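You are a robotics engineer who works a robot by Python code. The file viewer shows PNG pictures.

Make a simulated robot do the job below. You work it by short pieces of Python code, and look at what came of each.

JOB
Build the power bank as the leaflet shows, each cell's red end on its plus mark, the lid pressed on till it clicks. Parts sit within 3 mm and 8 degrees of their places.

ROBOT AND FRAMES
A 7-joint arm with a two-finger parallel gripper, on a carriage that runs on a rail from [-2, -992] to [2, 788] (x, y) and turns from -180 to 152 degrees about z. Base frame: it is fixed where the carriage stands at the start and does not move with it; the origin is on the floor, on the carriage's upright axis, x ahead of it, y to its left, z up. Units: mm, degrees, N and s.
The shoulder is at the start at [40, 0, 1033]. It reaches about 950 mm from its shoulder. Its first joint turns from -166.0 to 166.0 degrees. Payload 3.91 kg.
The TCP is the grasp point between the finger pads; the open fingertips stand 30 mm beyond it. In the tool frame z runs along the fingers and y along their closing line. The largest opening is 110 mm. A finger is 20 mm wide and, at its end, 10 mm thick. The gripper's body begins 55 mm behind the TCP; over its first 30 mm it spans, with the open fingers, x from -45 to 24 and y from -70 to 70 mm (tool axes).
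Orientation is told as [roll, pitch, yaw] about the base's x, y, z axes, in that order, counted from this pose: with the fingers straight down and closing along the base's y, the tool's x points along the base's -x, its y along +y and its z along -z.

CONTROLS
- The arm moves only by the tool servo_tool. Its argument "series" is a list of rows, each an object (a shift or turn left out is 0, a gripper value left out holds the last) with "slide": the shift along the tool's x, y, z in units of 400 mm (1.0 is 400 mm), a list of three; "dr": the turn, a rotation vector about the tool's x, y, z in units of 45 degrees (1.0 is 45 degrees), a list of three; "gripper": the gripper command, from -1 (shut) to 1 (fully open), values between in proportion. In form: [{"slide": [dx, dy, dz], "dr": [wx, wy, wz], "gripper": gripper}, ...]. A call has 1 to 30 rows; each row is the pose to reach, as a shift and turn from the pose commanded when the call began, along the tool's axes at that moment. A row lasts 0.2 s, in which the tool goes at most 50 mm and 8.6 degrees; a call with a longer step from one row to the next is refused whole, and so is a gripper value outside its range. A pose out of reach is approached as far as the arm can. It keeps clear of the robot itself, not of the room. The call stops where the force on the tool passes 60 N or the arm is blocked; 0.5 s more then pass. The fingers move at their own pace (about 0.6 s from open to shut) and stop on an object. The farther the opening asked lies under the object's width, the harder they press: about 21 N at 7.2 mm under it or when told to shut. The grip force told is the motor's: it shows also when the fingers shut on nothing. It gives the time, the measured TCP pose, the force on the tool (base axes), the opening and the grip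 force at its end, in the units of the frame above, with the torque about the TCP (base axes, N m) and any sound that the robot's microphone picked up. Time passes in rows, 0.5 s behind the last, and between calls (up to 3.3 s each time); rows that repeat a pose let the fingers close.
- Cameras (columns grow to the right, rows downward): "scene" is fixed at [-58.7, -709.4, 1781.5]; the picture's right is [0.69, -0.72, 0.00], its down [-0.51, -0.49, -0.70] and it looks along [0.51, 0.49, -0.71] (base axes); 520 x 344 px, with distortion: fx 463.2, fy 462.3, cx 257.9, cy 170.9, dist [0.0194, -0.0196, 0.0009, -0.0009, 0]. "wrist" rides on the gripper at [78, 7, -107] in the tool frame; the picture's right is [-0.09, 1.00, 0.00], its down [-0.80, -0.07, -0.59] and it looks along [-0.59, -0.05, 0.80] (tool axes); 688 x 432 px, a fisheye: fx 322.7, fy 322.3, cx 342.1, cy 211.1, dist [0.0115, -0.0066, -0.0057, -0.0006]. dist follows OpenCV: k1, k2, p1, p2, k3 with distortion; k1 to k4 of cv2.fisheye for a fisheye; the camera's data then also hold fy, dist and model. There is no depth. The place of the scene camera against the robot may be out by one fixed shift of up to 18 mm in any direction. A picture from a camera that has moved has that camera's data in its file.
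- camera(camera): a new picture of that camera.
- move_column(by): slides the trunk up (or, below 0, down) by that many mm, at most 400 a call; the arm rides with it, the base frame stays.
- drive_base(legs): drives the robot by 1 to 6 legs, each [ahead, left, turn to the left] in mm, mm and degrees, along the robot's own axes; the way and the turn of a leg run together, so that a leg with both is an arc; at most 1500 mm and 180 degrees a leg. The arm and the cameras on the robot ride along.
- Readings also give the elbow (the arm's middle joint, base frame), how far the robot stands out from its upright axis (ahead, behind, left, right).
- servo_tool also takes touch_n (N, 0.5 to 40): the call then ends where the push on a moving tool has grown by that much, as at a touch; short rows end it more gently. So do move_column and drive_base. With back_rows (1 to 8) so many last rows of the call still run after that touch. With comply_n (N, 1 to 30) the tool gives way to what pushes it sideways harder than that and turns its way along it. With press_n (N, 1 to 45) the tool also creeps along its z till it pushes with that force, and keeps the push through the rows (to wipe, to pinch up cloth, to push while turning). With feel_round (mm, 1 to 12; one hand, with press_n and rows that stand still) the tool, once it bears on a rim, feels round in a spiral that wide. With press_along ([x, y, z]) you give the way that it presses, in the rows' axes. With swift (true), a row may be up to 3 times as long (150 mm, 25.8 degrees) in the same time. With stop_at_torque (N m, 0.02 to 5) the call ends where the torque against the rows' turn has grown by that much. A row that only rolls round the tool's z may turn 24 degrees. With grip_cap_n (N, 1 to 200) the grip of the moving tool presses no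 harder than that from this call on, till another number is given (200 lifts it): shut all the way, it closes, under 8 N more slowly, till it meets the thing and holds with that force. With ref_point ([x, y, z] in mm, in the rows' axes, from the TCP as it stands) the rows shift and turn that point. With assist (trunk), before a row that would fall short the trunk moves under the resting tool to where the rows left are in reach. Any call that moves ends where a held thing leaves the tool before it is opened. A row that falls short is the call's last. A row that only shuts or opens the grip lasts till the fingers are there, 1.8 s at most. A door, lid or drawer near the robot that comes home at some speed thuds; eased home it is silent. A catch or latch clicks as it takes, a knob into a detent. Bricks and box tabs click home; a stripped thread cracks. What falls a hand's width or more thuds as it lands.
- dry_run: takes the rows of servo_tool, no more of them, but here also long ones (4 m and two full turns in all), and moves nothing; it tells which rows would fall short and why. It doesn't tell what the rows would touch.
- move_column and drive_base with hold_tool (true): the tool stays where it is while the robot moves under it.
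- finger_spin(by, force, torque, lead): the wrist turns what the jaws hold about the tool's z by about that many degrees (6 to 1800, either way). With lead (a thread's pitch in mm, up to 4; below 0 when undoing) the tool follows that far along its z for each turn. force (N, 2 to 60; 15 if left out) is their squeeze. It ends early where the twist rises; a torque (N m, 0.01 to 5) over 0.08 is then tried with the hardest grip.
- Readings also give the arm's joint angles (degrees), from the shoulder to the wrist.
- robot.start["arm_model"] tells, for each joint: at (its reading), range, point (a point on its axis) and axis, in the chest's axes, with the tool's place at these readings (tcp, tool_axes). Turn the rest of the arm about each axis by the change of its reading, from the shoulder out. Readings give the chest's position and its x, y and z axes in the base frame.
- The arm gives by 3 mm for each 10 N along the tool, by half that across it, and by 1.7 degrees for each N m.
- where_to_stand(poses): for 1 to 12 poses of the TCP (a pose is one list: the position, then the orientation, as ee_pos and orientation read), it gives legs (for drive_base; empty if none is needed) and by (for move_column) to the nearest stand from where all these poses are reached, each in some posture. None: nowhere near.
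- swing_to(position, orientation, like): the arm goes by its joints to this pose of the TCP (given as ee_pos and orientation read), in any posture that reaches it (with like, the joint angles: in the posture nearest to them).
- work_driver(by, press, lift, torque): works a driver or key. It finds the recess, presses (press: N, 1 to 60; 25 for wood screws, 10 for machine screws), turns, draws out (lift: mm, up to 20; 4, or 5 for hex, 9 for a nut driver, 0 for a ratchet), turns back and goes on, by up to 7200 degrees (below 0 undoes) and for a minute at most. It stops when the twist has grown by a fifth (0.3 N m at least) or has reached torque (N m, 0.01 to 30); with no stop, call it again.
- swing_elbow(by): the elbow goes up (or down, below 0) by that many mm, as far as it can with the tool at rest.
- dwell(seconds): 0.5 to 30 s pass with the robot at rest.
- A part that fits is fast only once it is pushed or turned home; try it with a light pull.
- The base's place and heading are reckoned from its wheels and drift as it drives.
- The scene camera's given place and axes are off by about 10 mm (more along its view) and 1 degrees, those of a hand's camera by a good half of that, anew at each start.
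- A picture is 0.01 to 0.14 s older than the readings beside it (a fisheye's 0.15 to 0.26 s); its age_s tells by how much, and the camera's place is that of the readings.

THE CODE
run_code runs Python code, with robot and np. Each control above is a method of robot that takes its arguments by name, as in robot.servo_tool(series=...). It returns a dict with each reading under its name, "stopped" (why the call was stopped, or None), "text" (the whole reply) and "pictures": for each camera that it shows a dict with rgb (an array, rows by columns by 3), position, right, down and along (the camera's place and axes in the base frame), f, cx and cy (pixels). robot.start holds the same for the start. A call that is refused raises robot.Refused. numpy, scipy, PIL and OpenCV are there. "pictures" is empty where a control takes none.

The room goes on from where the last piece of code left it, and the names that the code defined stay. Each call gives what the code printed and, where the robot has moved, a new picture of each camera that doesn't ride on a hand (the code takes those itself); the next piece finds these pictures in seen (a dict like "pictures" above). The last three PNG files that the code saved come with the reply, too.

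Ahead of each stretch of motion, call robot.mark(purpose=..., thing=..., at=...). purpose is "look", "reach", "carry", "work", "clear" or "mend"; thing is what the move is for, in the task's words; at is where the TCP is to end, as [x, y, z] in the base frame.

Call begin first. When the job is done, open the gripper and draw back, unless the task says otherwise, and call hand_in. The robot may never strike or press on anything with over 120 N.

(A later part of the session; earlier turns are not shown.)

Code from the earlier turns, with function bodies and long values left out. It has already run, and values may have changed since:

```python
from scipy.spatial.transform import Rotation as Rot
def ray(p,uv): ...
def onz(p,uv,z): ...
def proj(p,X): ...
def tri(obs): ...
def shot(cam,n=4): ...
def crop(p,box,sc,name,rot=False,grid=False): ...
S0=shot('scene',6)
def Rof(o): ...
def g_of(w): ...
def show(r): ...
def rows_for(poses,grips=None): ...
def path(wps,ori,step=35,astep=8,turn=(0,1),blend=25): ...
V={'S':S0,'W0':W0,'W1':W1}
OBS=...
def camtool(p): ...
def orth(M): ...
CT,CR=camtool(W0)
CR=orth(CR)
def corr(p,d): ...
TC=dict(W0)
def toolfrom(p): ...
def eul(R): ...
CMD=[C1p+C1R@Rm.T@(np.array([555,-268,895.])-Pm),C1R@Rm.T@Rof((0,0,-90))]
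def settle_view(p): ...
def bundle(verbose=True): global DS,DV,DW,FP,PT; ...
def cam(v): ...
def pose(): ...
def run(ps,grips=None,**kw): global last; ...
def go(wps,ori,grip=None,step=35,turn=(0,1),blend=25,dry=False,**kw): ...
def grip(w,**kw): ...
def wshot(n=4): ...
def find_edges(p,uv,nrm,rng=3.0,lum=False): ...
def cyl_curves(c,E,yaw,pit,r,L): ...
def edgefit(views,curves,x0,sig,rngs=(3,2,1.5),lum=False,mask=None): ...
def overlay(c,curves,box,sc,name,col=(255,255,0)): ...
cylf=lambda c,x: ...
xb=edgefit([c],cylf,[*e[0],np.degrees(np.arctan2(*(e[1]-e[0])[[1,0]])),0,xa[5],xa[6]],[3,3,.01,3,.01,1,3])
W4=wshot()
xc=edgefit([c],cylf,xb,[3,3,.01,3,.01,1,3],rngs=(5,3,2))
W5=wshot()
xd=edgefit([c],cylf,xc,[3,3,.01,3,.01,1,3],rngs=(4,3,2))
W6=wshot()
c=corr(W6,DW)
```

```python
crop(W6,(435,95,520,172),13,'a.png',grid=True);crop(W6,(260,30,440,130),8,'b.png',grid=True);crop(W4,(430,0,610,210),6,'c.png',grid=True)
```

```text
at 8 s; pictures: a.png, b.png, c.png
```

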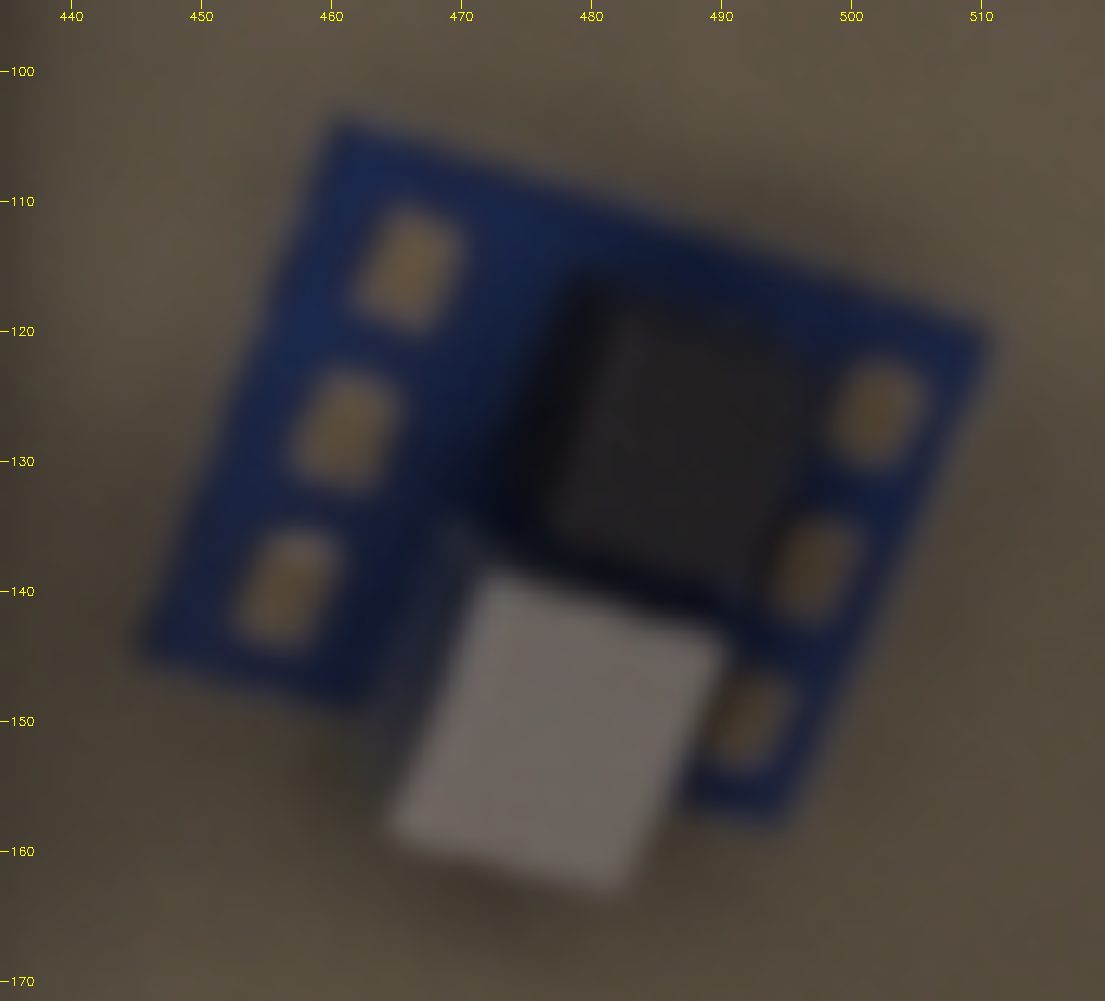

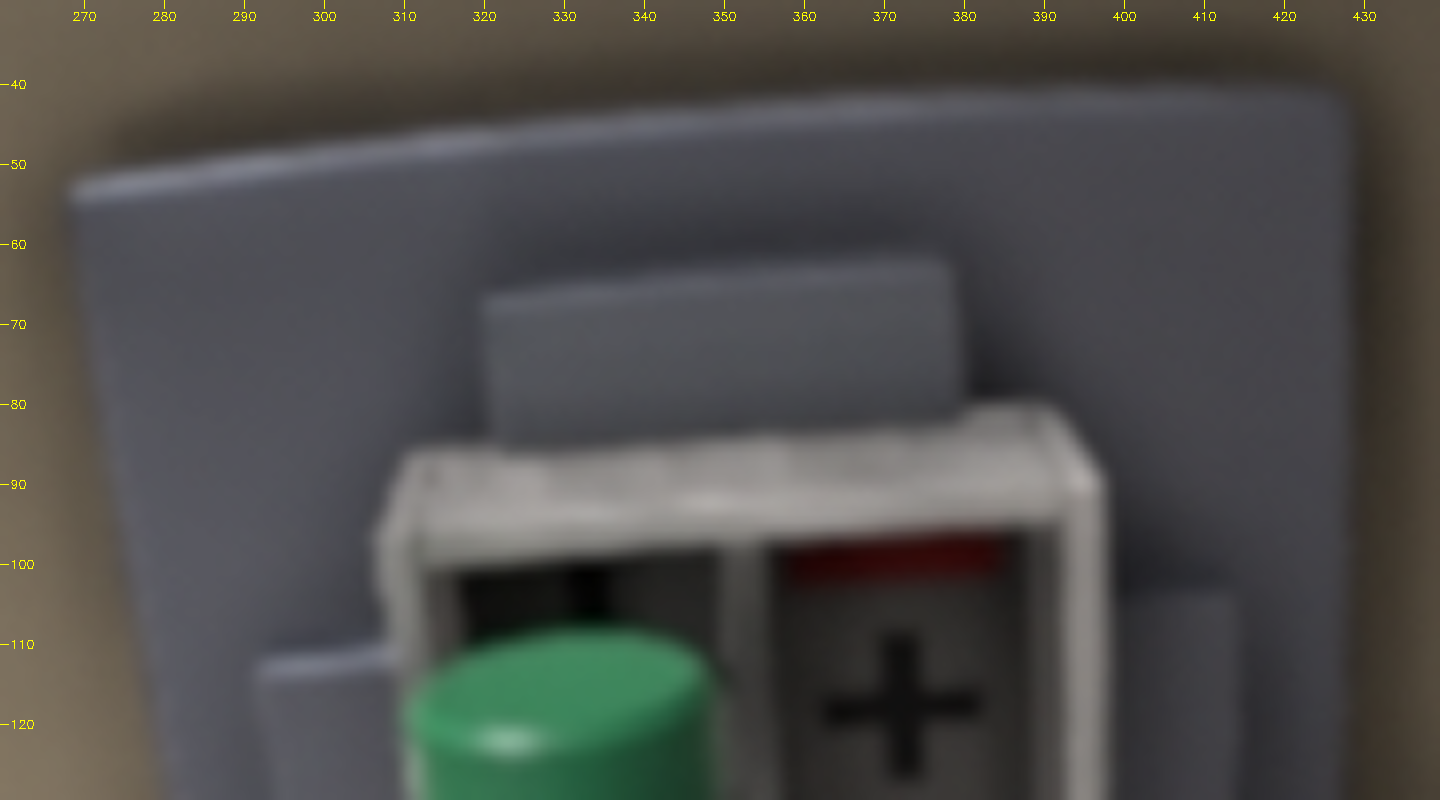

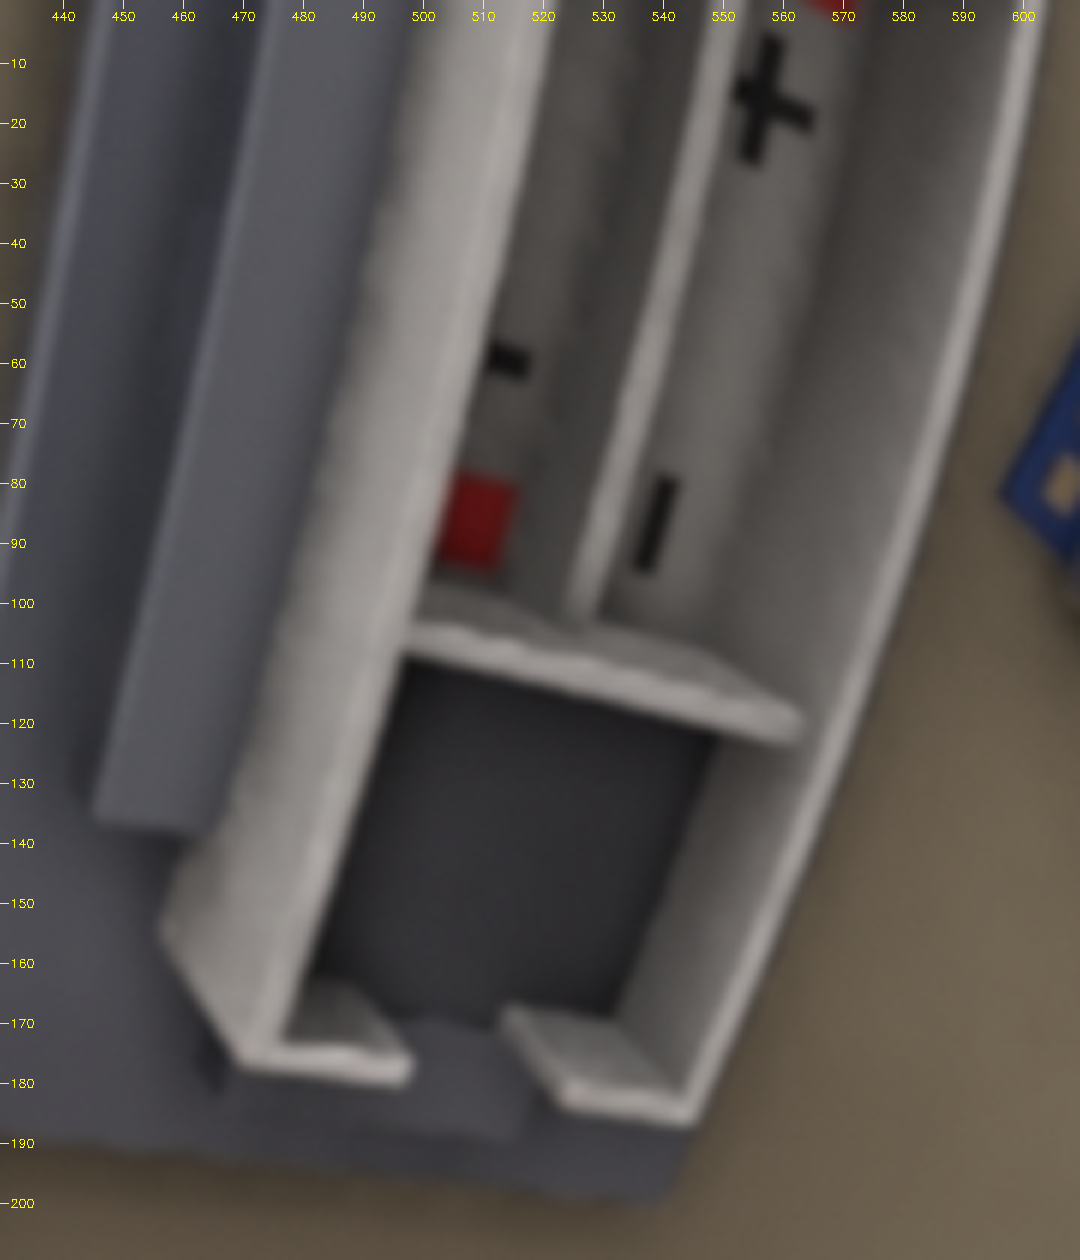

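```python
V['W6']=W6;V['W4']=W4
def add(v,d):
    for n,uv in d.items(): OBS.setdefault(n,{})[v]=uv
add('W6',{'c_np':(309.4,98.2),'c_fp':(394.8,91.8),'c_nm':(330.3,249),'p_np':(267.8,52),'p_fp':(428.5,40.6),'plus_f':(372.3,117.9),
'b_np':(460.2,103),'b_nm':(444.6,145.4),'b_fm':(494.8,158.8),'b_fp':(511.5,119.6),'b_pad1':(465.8,115.2),'b_pad2':(461.2,127.7),'b_pad3':(456.6,140),'b_pad4':(502,126.3),
'usb1':(472,138.3),'usb2':(464.2,159.2),'usb3':(482.3,163.8),'usb4':(491,143.7),'fence_p1':(319.8,66.4),'fence_p2':(378,61.7),'fence_np':(291.5,112.3),'p_fm':(420.5,244)})
add('W1',{'usb1':(503,112.3),'usb2':(494.2,125.4),'usb3':(504.3,133),'usb4':(513,120.3),'fence_p1':(431,32.7),'fence_p2':(466.8,44),'fence_np':(401.8,55.8),'div_f':(447.3,136.8)})
add('W4',{'c_nm':(472.3,175.2),'c_fm':(543.6,184.6),'plus_f':(556.4,16.3),'minus_f':(538.7,87),'fence_nm':(444.7,136.6),'b_nm':(595.5,82),'div_f':(562.3,121),'notch_f':(524,181.5),'notch_fb':(513.3,169.3),'floor_fm':(531.8,169.2)})
add('W3',{'div_f':(542.5,26.3),'notch_f':(513.3,102.8),'notch_fb':(501.3,94.3),'floor_fm':(524.5,91.8)})
add('W2',{'div_f':(501.5,12.5),'notch_f':(480,74.6),'notch_fb':(471,69.3),'floor_fm':(491,67.4)})
bundle()
c=cam('W6');zr=PT['c_np'][2]
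def toolpose(v):
    p=V[v];M=p['R']@CR;d=DV[v];R=M@Rot.from_rotvec(d[3:],degrees=True).as_matrix()@CR.T
    return p['position']+M@d[:3]-R@CT,R
P,R=toolpose('W6');print('tool',P,eul(R))
print('inner',onz(c,[(312.8,101),(335,98.4),(370,96.2),(392,95),(332.2,244)],zr))
print('cell end',onz(c,[(329.3,116)],P[2]-25.6))
```

```text
rms 0.6800561906008465 DW [ 2.37  2.25 -6.34  0.28  0.15  0.08] +- [0.43 0.38 0.92 0.12 0.14 0.12] DS [ 4.77 -9.17  0.68 -0.87 -0.19 -0.04] finger [ 9.56 30.01  0.33]
W0 [ 0.04  0.06 -0.06 -0.02  0.04 -0.12]
W1 [ 0.4  -0.27 -0.45  0.02  0.06  0.  ]
W2 [ 0.11 -0.19  0.33  0.02  0.    0.03]
W3 [-0.03 -0.3  -0.27  0.02  0.03 -0.04]
W6 [-0.38  0.15  0.2  -0.02 -0.08  0.  ]
W4 [-0.13  1.08  0.31 -0.03 -0.04  0.21]
c_np [ 605.23 -123.    849.07] [0.45 0.58 1.08]
c_fp [ 648.09 -123.03  849.09] [0.51 0.6  1.08]
c_fm [ 647.63 -225.26  849.09] [0.52 0.65 1.08]
c_nm [ 604.96 -225.17  849.09] [0.36 0.61 1.07]
p_np [582.74 -99.08 825.3 ] [0.47 0.56 1.15]
p_nm [ 582.36 -248.15  825.31] [0.35 0.66 1.15]
p_fp [671.67 -99.74 825.3 ] [0.6  0.64 1.16]
plus_f [ 637.52 -143.29  830.32] [0.49 0.6  1.14]
minus_f [ 637.42 -180.99  830.33] [0.53 0.62 1.15]
b_np [ 693.7  -139.4   819.98] [0.66 0.69 1.26]
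b_nm [ 684.9  -168.24  819.97] [0.64 0.69 1.25]
b_fm [ 723.44 -180.31  819.99] [0.76 0.79 1.26]
b_fp [ 732.02 -150.76  820.01] [0.8  0.76 1.27]
b_pad1 [ 698.19 -147.58  819.99] [0.68 0.7  1.27]
b_pad2 [ 695.66 -156.12  820.  ] [0.66 0.71 1.27]
b_pad3 [ 693.13 -164.83  819.99] [0.65 0.72 1.26]
b_pad4 [ 725.27 -155.54  819.99] [0.77 0.75 1.27]
l_a [ 540.18 -348.74  828.14] [0.5  1.12 1.34]
l_d [ 647.58 -328.55  828.15] [0.69 1.04 1.35]
cell1_end [ 557.6  -236.33  828.1 ] [0.4  0.73 1.61]
p_fm [ 671.43 -248.89  825.26] [0.6  0.74 1.15]
fence_nm [ 591.76 -213.49  836.48] [0.41 0.62 1.4 ]
cell2_end [ 701.89 -301.02  828.04] [1.19 1.14 1.61]
usb1 [ 699.93 -159.6   829.47] [1.02 0.95 2.04]
usb2 [ 696.38 -174.64  828.77] [0.95 1.   1.95]
usb3 [ 710.38 -179.18  828.06] [1.06 1.04 1.97]
usb4 [ 714.53 -164.38  828.16] [1.18 1.01 2.12]
fence_p1 [ 611.   -109.69  833.72] [0.48 0.61 1.51]
fence_p2 [ 641.71 -109.4   836.3 ] [0.57 0.64 1.69]
fence_np [ 592.22 -134.17  833.92] [0.43 0.6  1.41]
div_f [ 647.13 -191.59  844.94] [0.66 0.62 1.28]
notch_f [ 634.28 -225.32  848.74] [0.69 0.73 1.46]
notch_fb [ 633.66 -224.98  837.45] [0.7  0.72 1.51]
floor_fm [ 646.52 -223.71  836.11] [0.78 0.72 1.51]
tool [ 615.31 -158.57  894.17] [  0.07   0.02 -89.98]
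inner [[ 606.75 -124.56  849.07]
 [ 617.99 -124.32  849.07]
 [ 635.53 -124.57  849.07]
 [ 646.65 -124.6   849.07]
 [ 606.56 -220.48  849.07]]
cell end [[ 615.49 -126.77  868.57]]
at 8 s; pictures: none, as the robot has not moved
```

```python
xa=edgefit([cam('W0'),cam('W1'),cam('W2')],cylf,[*PT['cell1_end'],-89.3,0,9,62.4],[3,3,3,3,.01,1,3])
xb=edgefit([cam('W3'),cam('W4')],cylf,[537,-210.7,828,-79,0,9.2,62.4],[3,3,3,3,.01,1,3],rngs=(4,3,2))
P4,R4=toolpose('W4');print(P4)
for zc in (827.5,828.5,829.5):
    print(zc,onz(cam('W6'),[(329.3,116)],P[2]-(P4[2]-zc)),onz(cam('W6'),[(339.5,233)],P[2]-(P4[2]-zc)+9))
crop(S0,(335,188,375,212),28,'a.png',grid=True);crop(S0,(282,205,322,235),28,'b.png',grid=True)
```

```text
edgefit n 213 med 0.20480482729176683 [ 557.68 -235.48  830.34  -89.41   -0.      9.11   61.62]
edgefit n 136 med 0.1660701745225341 [ 536.92 -211.91  827.55  -79.24    0.      9.27   62.2 ]
[ 543.9  -243.24  857.11]
827.5 [[ 615.22 -128.16  864.56]] [[ 614.19 -190.95  873.56]]
828.5 [[ 615.28 -127.81  865.56]] [[ 614.27 -190.11  874.56]]
829.5 [[ 615.35 -127.47  866.56]] [[ 614.35 -189.27  875.56]]
at 8 s; pictures: a.png, b.png
```

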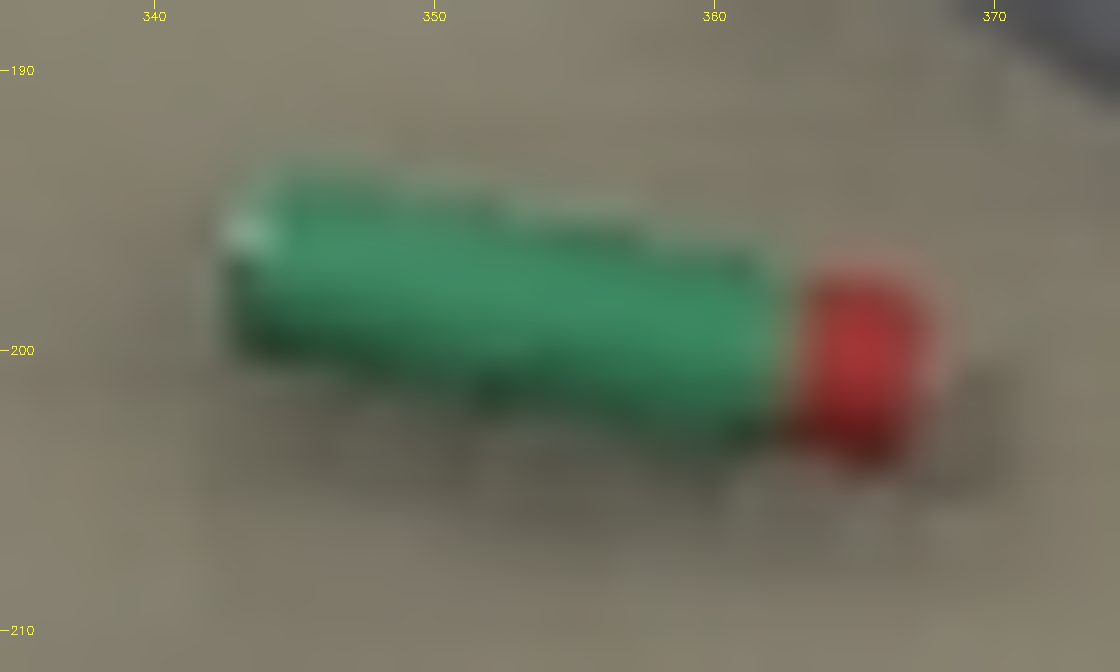

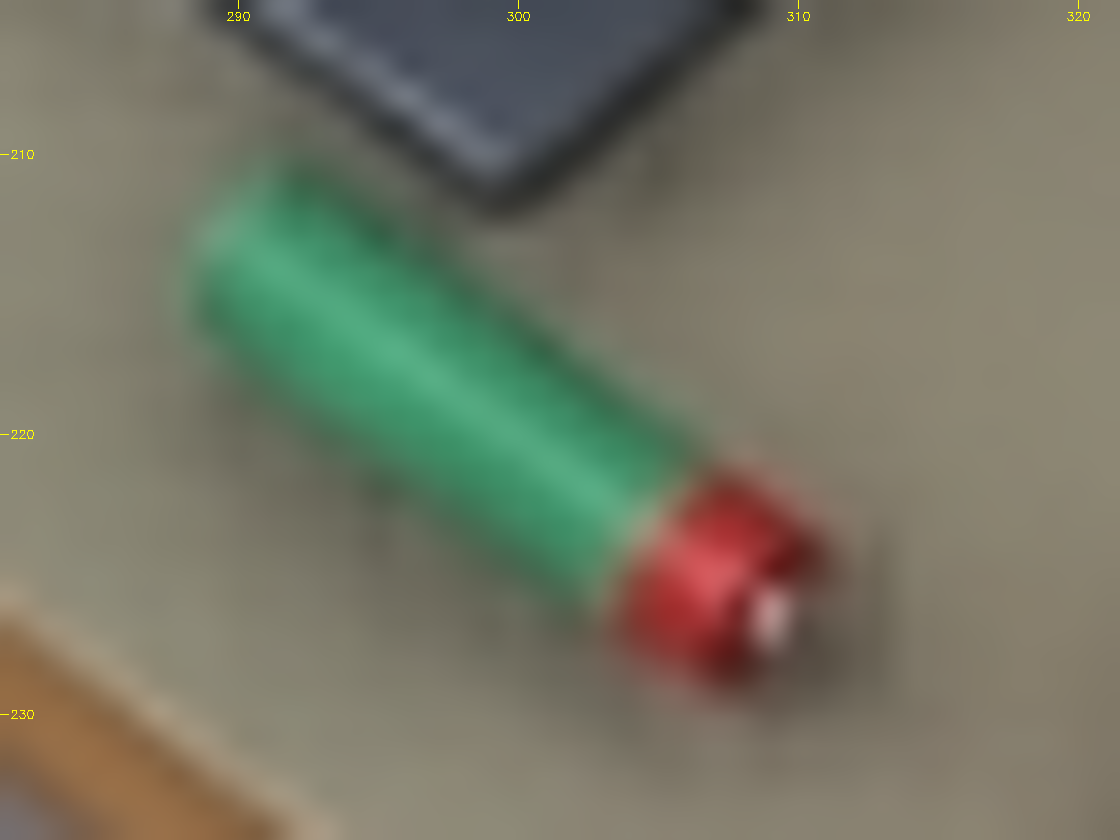

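```python
go([(616.9,-156.2,890),(616.9,-156.2,882)],(0,0,-90.1),step=2.5,blend=2,touch_n=2.5)
W7=wshot();crop(W7,(280,85,420,265),7,'a.png',grid=True)
```

```text
{'stopped': None, 'time_s': 9.8, 'ee_pos': [616.0, -155.3, 881.9], 'orientation': [0.0, 0.1, -90.0], 'contact_force': [-0.5, 0.5, -0.4], 'ft_torque': [-0.01, 0.01, 0.03], 'grip_width': 16.5, 'grasp_force': 21.2, 'joint angles': [4.9, 44.9, -15.5, 84.4, 13.8, 52.7, 65.5]}
  > joints allow a turn about the tool's z of: [130.0, -280.0]
cam-derived pose [ 615.41 -156.4   881.45] [  0.     0.11 -89.99] cmd [ 616.9 -156.2  882. ]
at 10 s; pictures: scene, a.png
```

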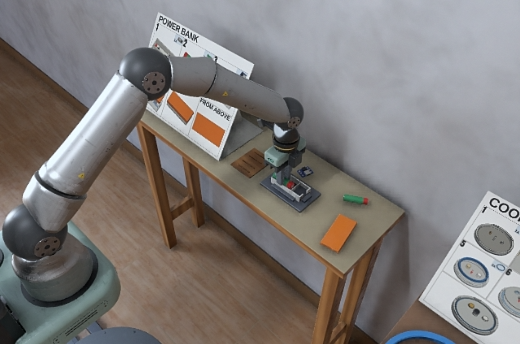

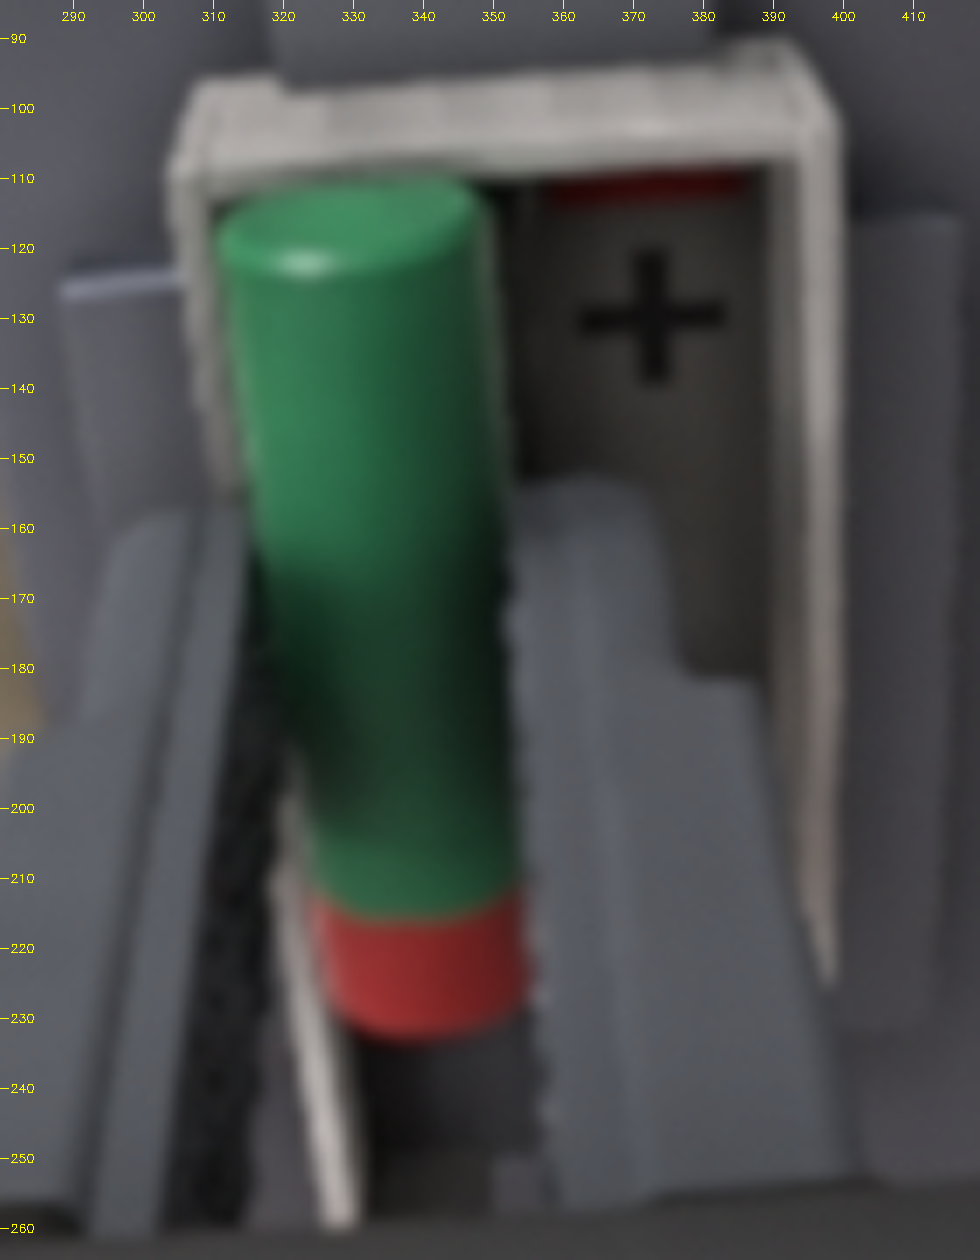

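```python
P,R=pose()
run([(P-[0,0,1],R),(P-[0,0,2.2],R)])
W8=wshot();crop(W8,(280,85,420,265),5,'a.png',grid=True)
```

```text
{'stopped': None, 'time_s': 10.5, 'ee_pos': [616.0, -155.6, 880.8], 'orientation': [0.0, 0.0, -90.0], 'contact_force': [0.1, 0.3, -1.5], 'ft_torque': [0.02, 0.02, 0.01], 'grip_width': 16.5, 'grasp_force': 21.2, 'joint angles': [4.9, 45.1, -15.5, 84.4, 13.8, 52.4, 65.4]}
  > joints allow a turn about the tool's z of: [130.0, -280.0]
cam-derived pose [ 615.4  -155.87  879.46] [  0.02   0.03 -89.88] cmd [ 616.9 -156.2  879.8]
at 11 s; pictures: scene, a.png
```

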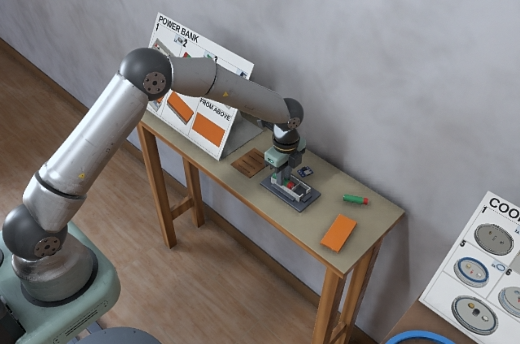

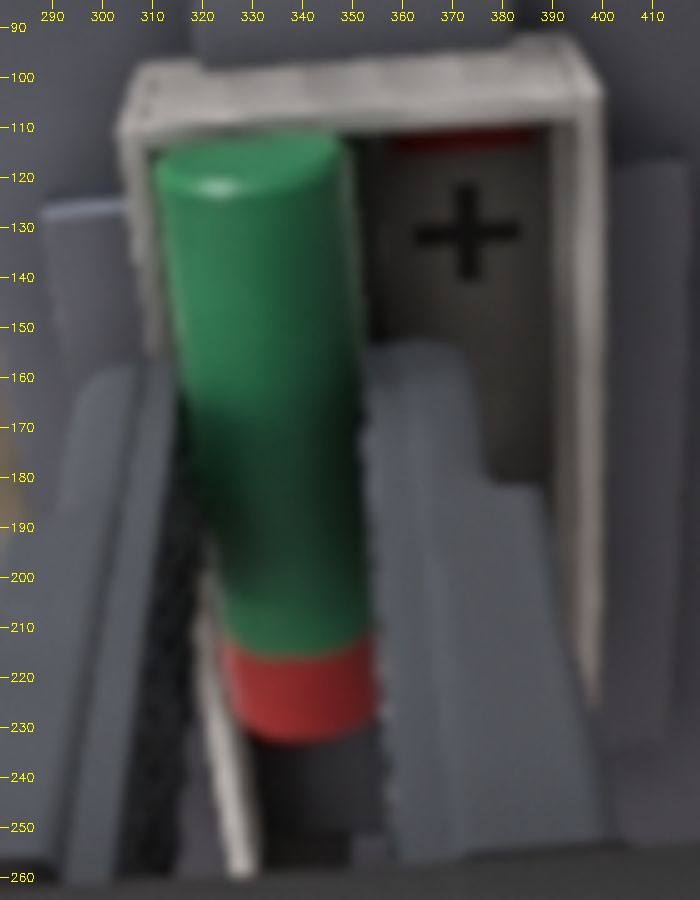

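```python
robot.mark(purpose='clear',thing='first cell',at=[616,-156,880])
grip(24)
W9=wshot();crop(W9,(280,85,420,265),6,'a.png',grid=True)
```

```text
{'stopped': None, 'time_s': 11.1, 'ee_pos': [616.0, -155.6, 880.8], 'orientation': [0.0, 0.0, -90.0], 'contact_force': [0.6, 0.7, 0.0], 'ft_torque': [0.01, -0.01, 0.01], 'grip_width': 23.7, 'grasp_force': 0.1, 'joint angles': [4.9, 45.1, -15.5, 84.4, 13.8, 52.4, 65.4]}
  > mean force: [0.16, -0.07, -0.06]
  > joints allow a turn about the tool's z of: [130.0, -280.0]
cam-derived pose [ 615.4  -155.86  879.46] [  0.02   0.03 -89.88] cmd [ 616.9 -156.2  879.8]
at 11 s; pictures: scene, a.png
```

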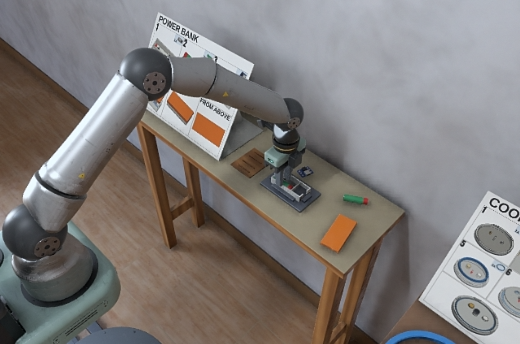

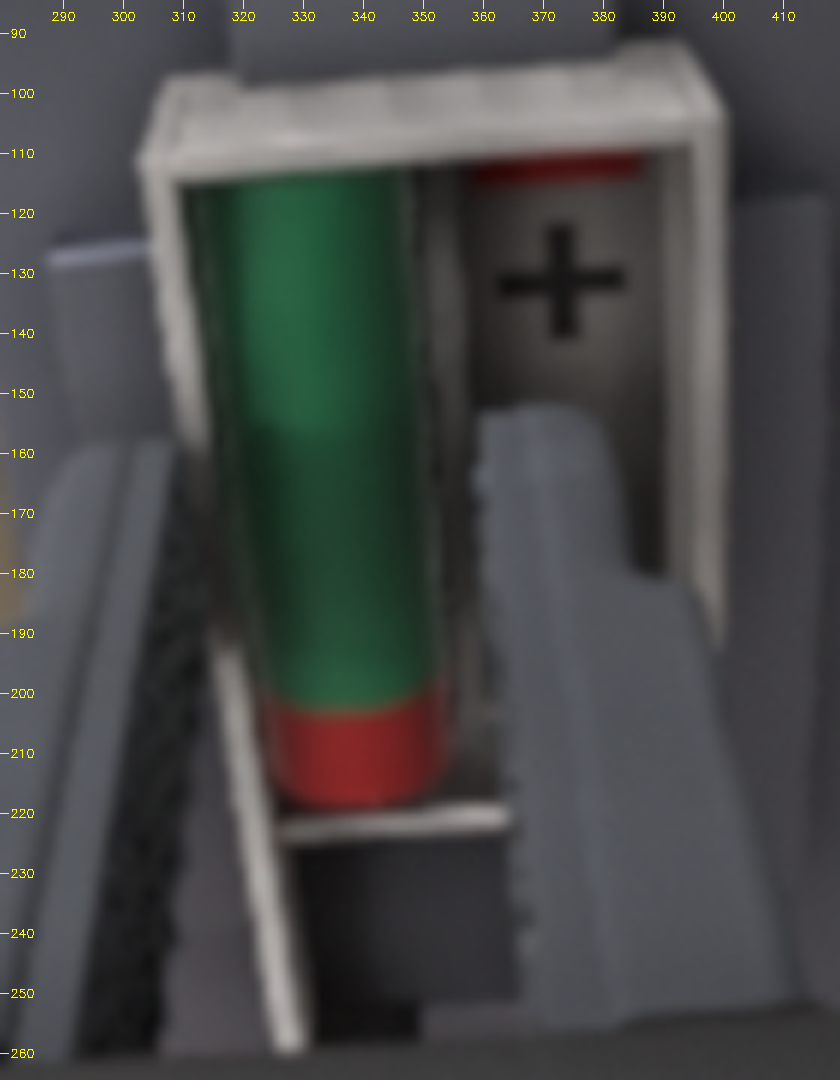

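```python
x2=edgefit([cam('W2'),cam('W3')],cylf,[*PT['cell2_end'],-59,0,9.2,62.3],[3,3,.3,5,.01,.3,1],rngs=(5,3,2))
a2=np.array([np.cos(np.radians(x2[3])),np.sin(np.radians(x2[3])),0]);print(x2[:3]+32*a2)
sc=cam('S')
print(onz(sc,[(404.5,211.5),(310,151),(380,194)],819))
print(onz(cam('W6'),[(587,30),(572,130),(545,220)],819))
lines=[np.c_[np.full(30,x),np.linspace(-600,1900,30),np.zeros(30)] for x in (780,820,860)]
overlay(sc,lines,(30,60,400,344),4,'a.png')
overlay(cam('W3'),cylf(cam('W3'),x2),(530,180,610,290),8,'b.png')
S9=shot('scene',6);crop(S9,(245,110,330,215),10,'c.png',grid=True)
```

```text
edgefit n 137 med 0.09995050787481159 [ 702.88 -302.26  826.69  -59.45   -0.      9.36   61.67]
[ 719.15 -329.81  826.69]
[[ 780.14 -446.28  819.  ]
 [ 786.05 -115.4   819.  ]
 [ 787.13 -364.51  819.  ]]
[[ 788.33  -82.52  819.  ]
 [ 787.99 -157.94  819.  ]
 [ 785.89 -241.32  819.  ]]
at 11 s; pictures: a.png, b.png, c.png
```

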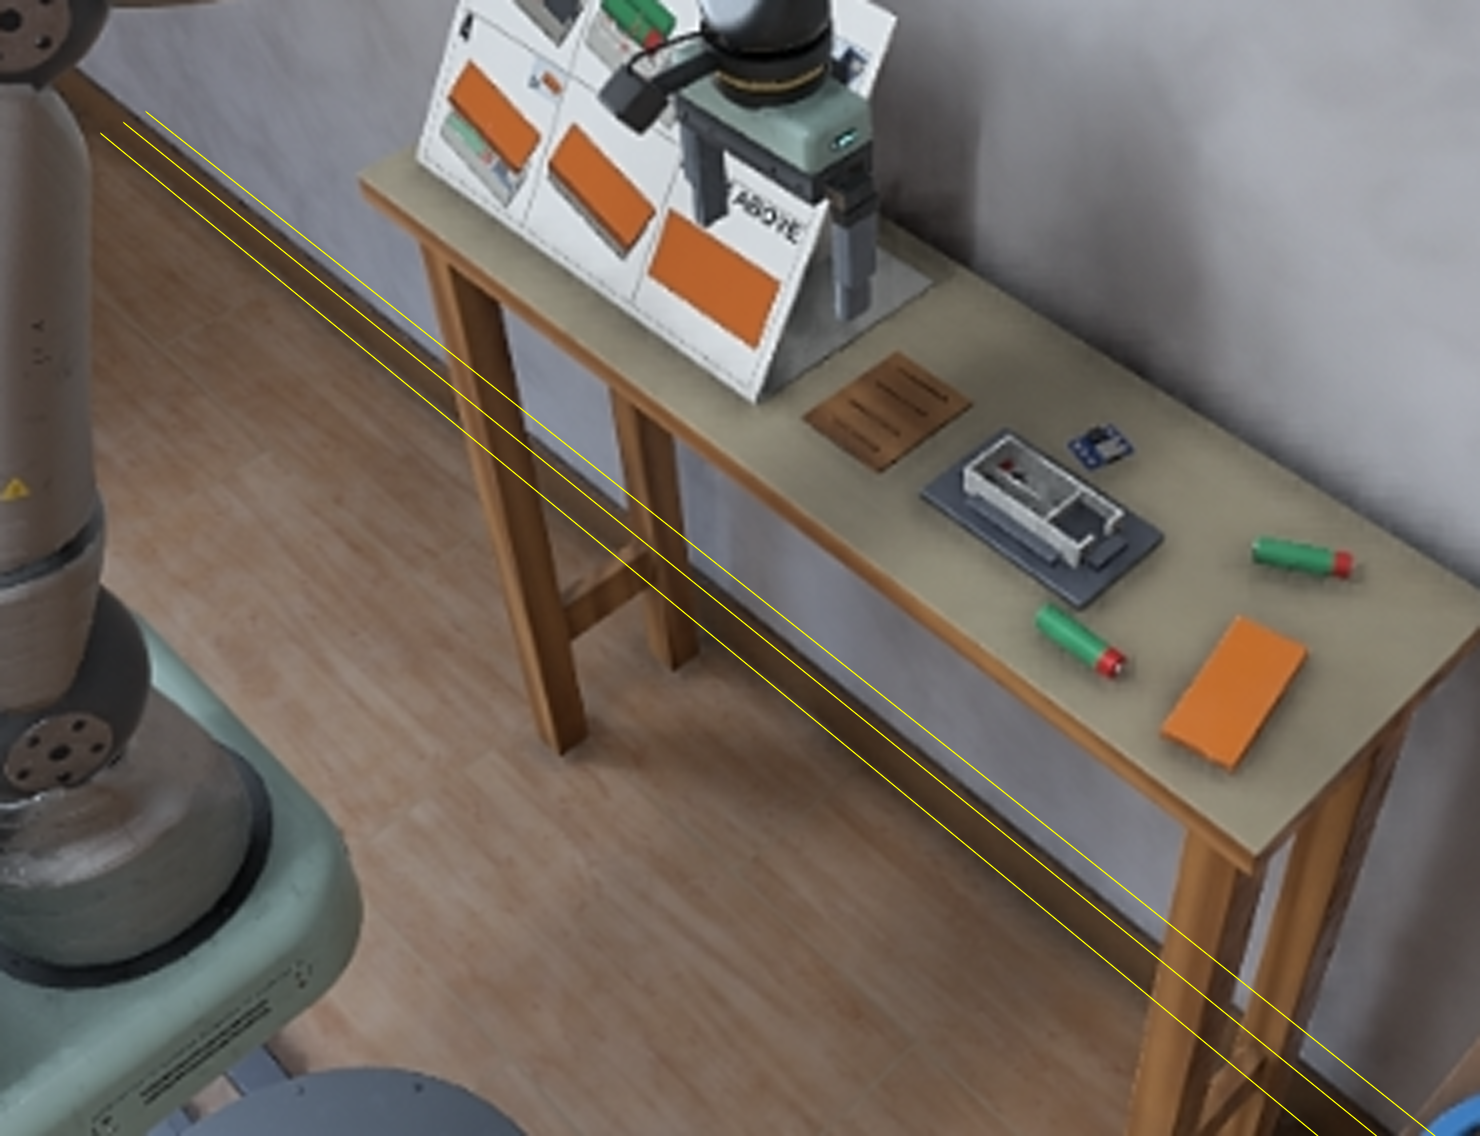

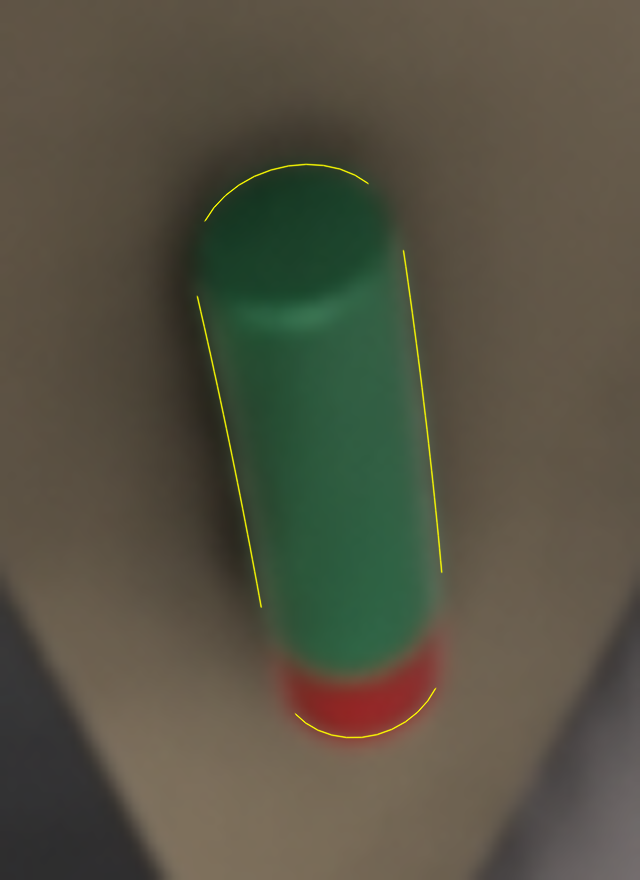

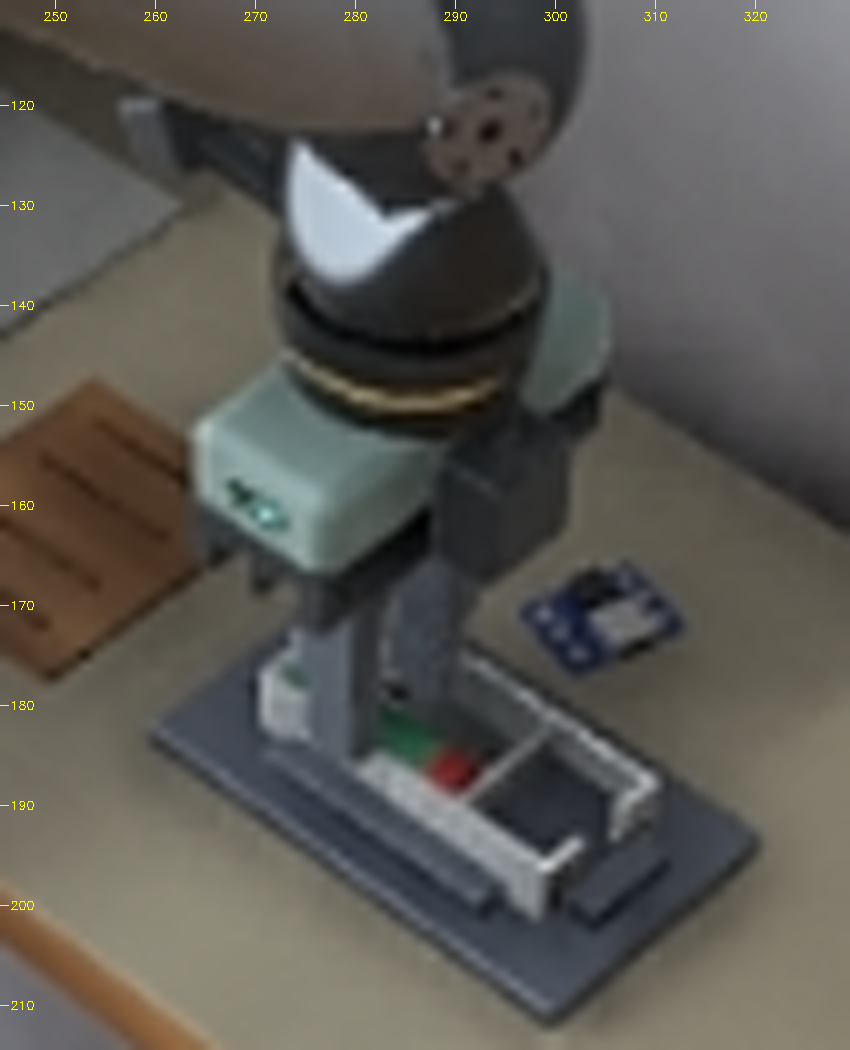

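```python
tc=corr(TC,DW)
for uv in [(96,385),(584,372),(123,313),(551,293),(147,267),(523,243)]:
    d=ray(tc,uv)[0]
    print(uv,[ (tc['position']+d*(xx-tc['position'][0])/d[0]).round(0).tolist() for xx in (24,20,16)])
def Rtilt(yaw,roll): return Rof((roll,0,yaw))
for rl in(-8,8): print(rl,Rtilt(-59.5,rl)[:,2])
go([(617,-156,915),(719,-330,915),(719,-330,856)],(0,0,-59.5),dry=True)
print(robot.where_to_stand(poses=[[719,-330,856,0,0,-59.5],[719,-330,900,0,0,-59.5],[637,-157,880,0,0,90],[708,-160,851,0,0,73],[598,-362,851,0,0,10]])['text'])
```

```text
(96, 385) [[24.0, -50.0, -96.0], [20.0, -55.0, -95.0], [16.0, -59.0, -93.0]]
(584, 372) [[24.0, 52.0, -96.0], [20.0, 55.0, -94.0], [16.0, 58.0, -93.0]]
(123, 313) [[24.0, -52.0, -74.0], [20.0, -56.0, -71.0], [16.0, -60.0, -69.0]]
(551, 293) [[24.0, 53.0, -75.0], [20.0, 56.0, -72.0], [16.0, 59.0, -69.0]]
(147, 267) [[24.0, -52.0, -57.0], [20.0, -56.0, -53.0], [16.0, -60.0, -49.0]]
(523, 243) [[24.0, 53.0, -57.0], [20.0, 56.0, -53.0], [16.0, 59.0, -49.0]]
-8 [-0.12 -0.07 -0.99]
8 [ 0.12  0.07 -0.99]
8 would fall short: row 7, 8 (row 7: the arm is stretched; short by 22.0 mm and 3.0 degrees; no clear posture reaches the last pose from here; it does with the tool turned by [-8.0, -29.0, 0.0] degrees about the base axes; with assist the robot looks for a place from which the rows are in reach)
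legs: [[-0.5, -227.4, 0.0]]
by: 0.0
at 11 s; pictures: scene
```

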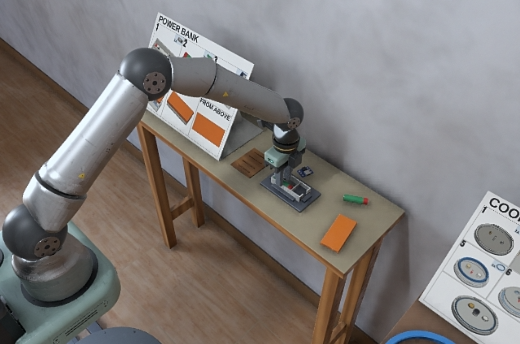

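```python
robot.mark(purpose='reach',thing='second cell',at=[719,-330,856])
go([(616.9,-156.2,915),(705,-156.2,915)],(0,0,-59.5),turn=(.25,1),blend=22)
W10=wshot()
last=robot.drive_base(legs=[[0,-170,0]]);print(last['text'])
W11=shot('wrist');P,R=toolfrom(W11);print(P,eul(R))
crop(W10,(0,0,688,432),2,'a.png');crop(W11,(0,0,688,432),2,'b.png')
```

```text
{'stopped': None, 'time_s': 12.9, 'ee_pos': [703.6, -155.1, 916.1], 'orientation': [-0.3, 0.2, -59.7], 'contact_force': [0.4, -0.1, 0.8], 'ft_torque': [0.03, -0.02, -0.02], 'grip_width': 23.7, 'grasp_force': 0.1, 'joint angles': [8.9, 55.7, -9.1, 56.2, 7.9, 69.0, 42.6]}
  > joints allow a turn about the tool's z of: [140.0, -240.0]
cam-derived pose [ 703.55 -156.53  915.92] [ -0.21   0.08 -59.68] cmd [ 705.  -156.2  915. ]
time_s: 16.1
ee_pos: [704.1, -325.2, 916.9]
orientation: [-0.2, 0.2, -59.7]
contact_force: [0.1, 0.9, 0.4]
ft_torque: [0.03, -0.01, 0.0]
grip_width: 23.7
grasp_force: 0.1
joint angles: [8.9, 55.5, -9.1, 56.4, 7.9, 68.8, 42.7]
elbow: [371.1, -231.4, 1218.7]
trunk travel left (down, up): [-478.0, 112.0]
robot x, y, heading: [1.6, -171.3, -0.1]
stands out: [765.0, 209.0, 1171.0, 1030.0]
chest position: [-0.7, -171.9, 1033.1]
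chest axes: [[1.0, 0.0014, -0.0001], [-0.0014, 1.0, 0.0], [0.0001, 0.0, 1.0]]
[ 702.93 -327.26  915.17] [ -0.27   0.12 -59.59]
at 18 s; pictures: scene, a.png, b.png
```

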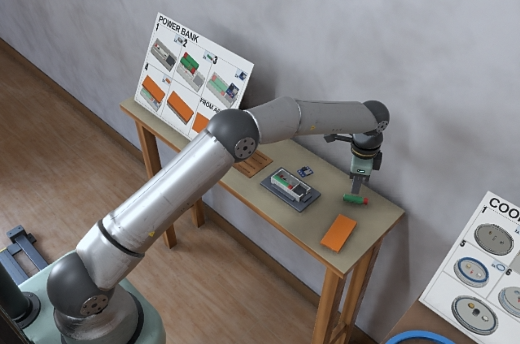

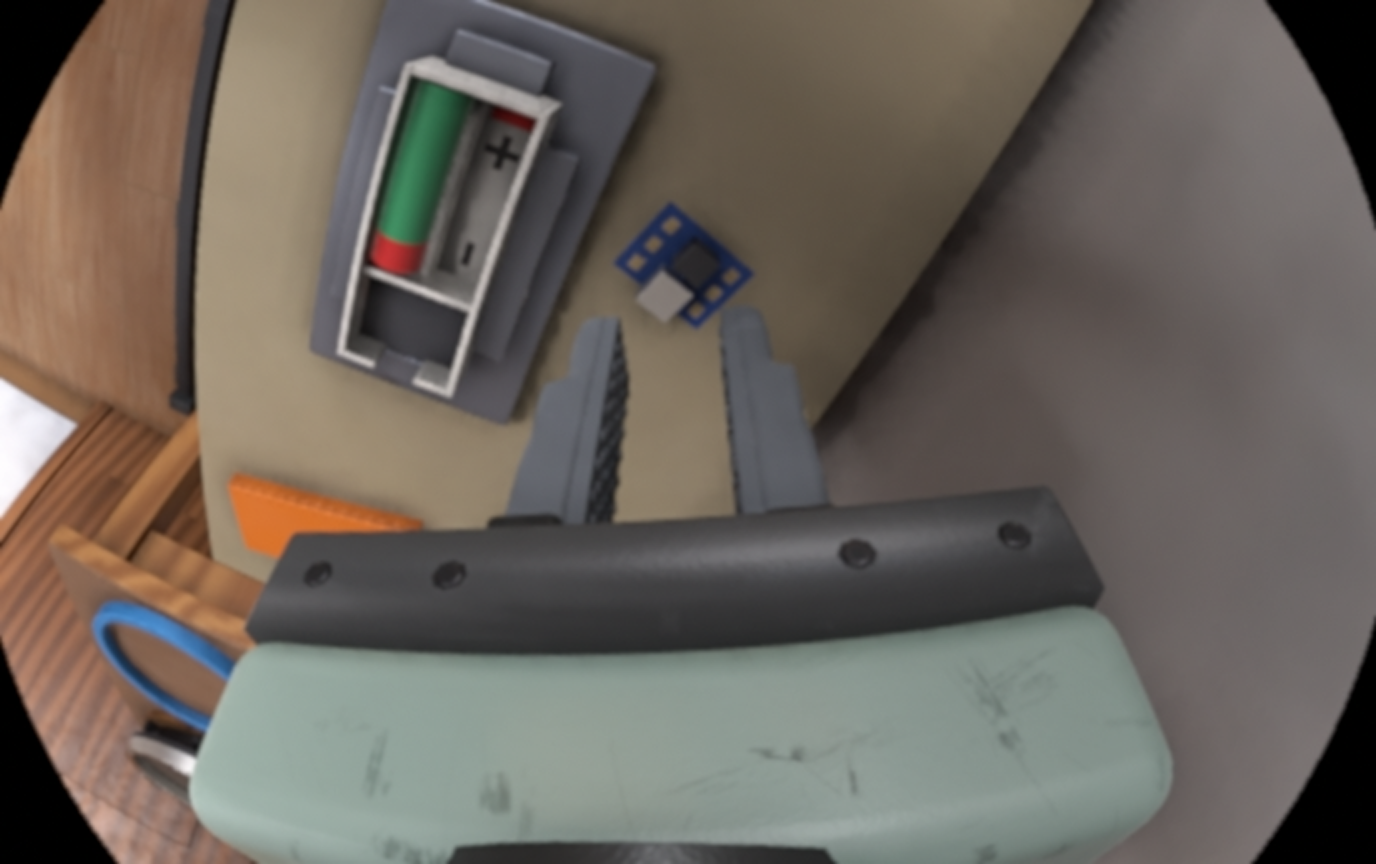

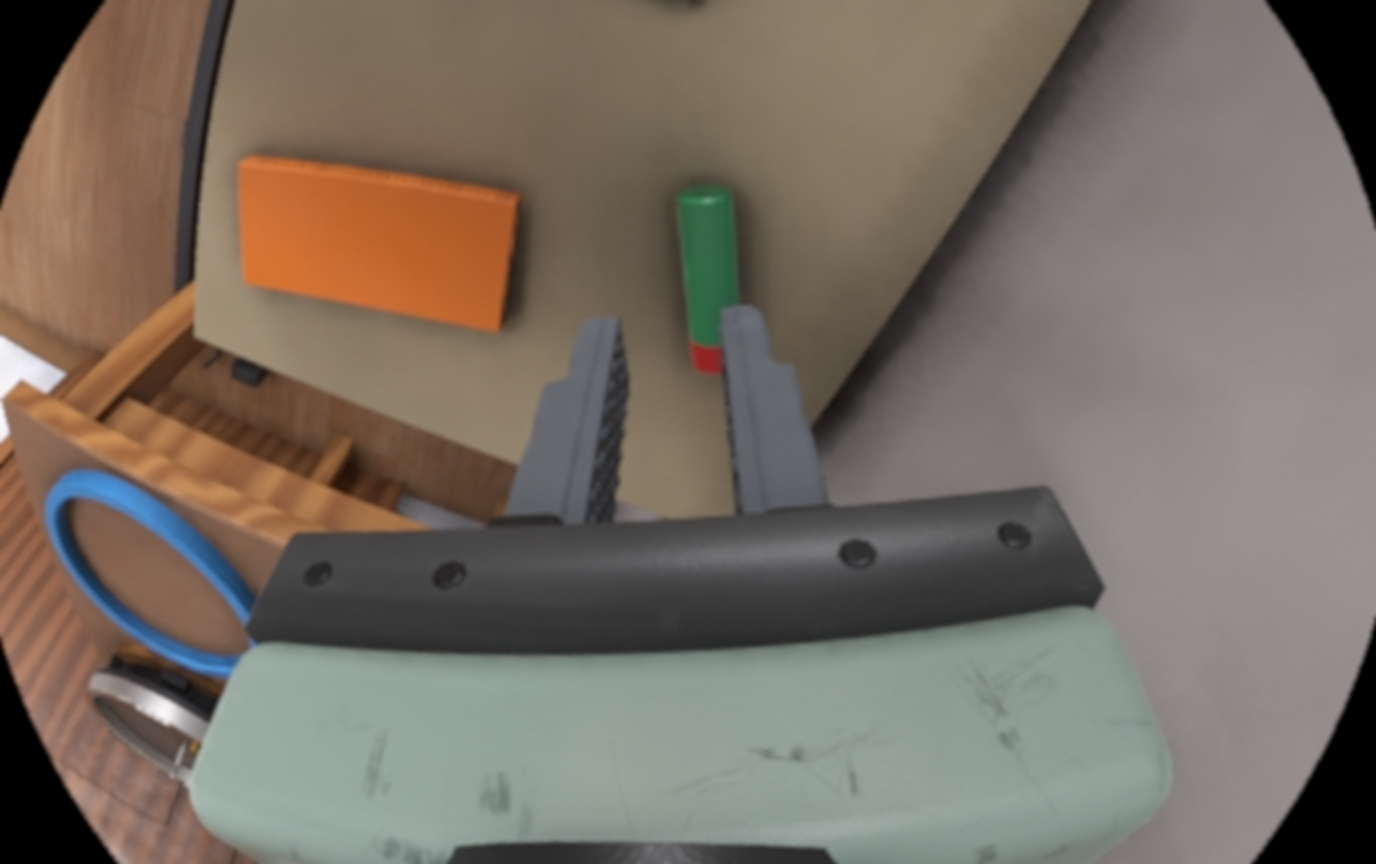

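```python
CMD[0]=np.array([704.3,-326.8,915.5]);W11=wshot()
S11=shot('scene',8);crop(S11,(195,50,260,120),16,'a.png');crop(W11,(105,65,275,180),8,'b.png',grid=True);crop(W10,(145,10,385,220),6,'c.png',grid=True)
```

```text
cam-derived pose [ 702.93 -327.26  915.17] [ -0.27   0.12 -59.59] cmd [ 704.3 -326.8  915.5]
at 18 s; pictures: a.png, b.png, c.png
```

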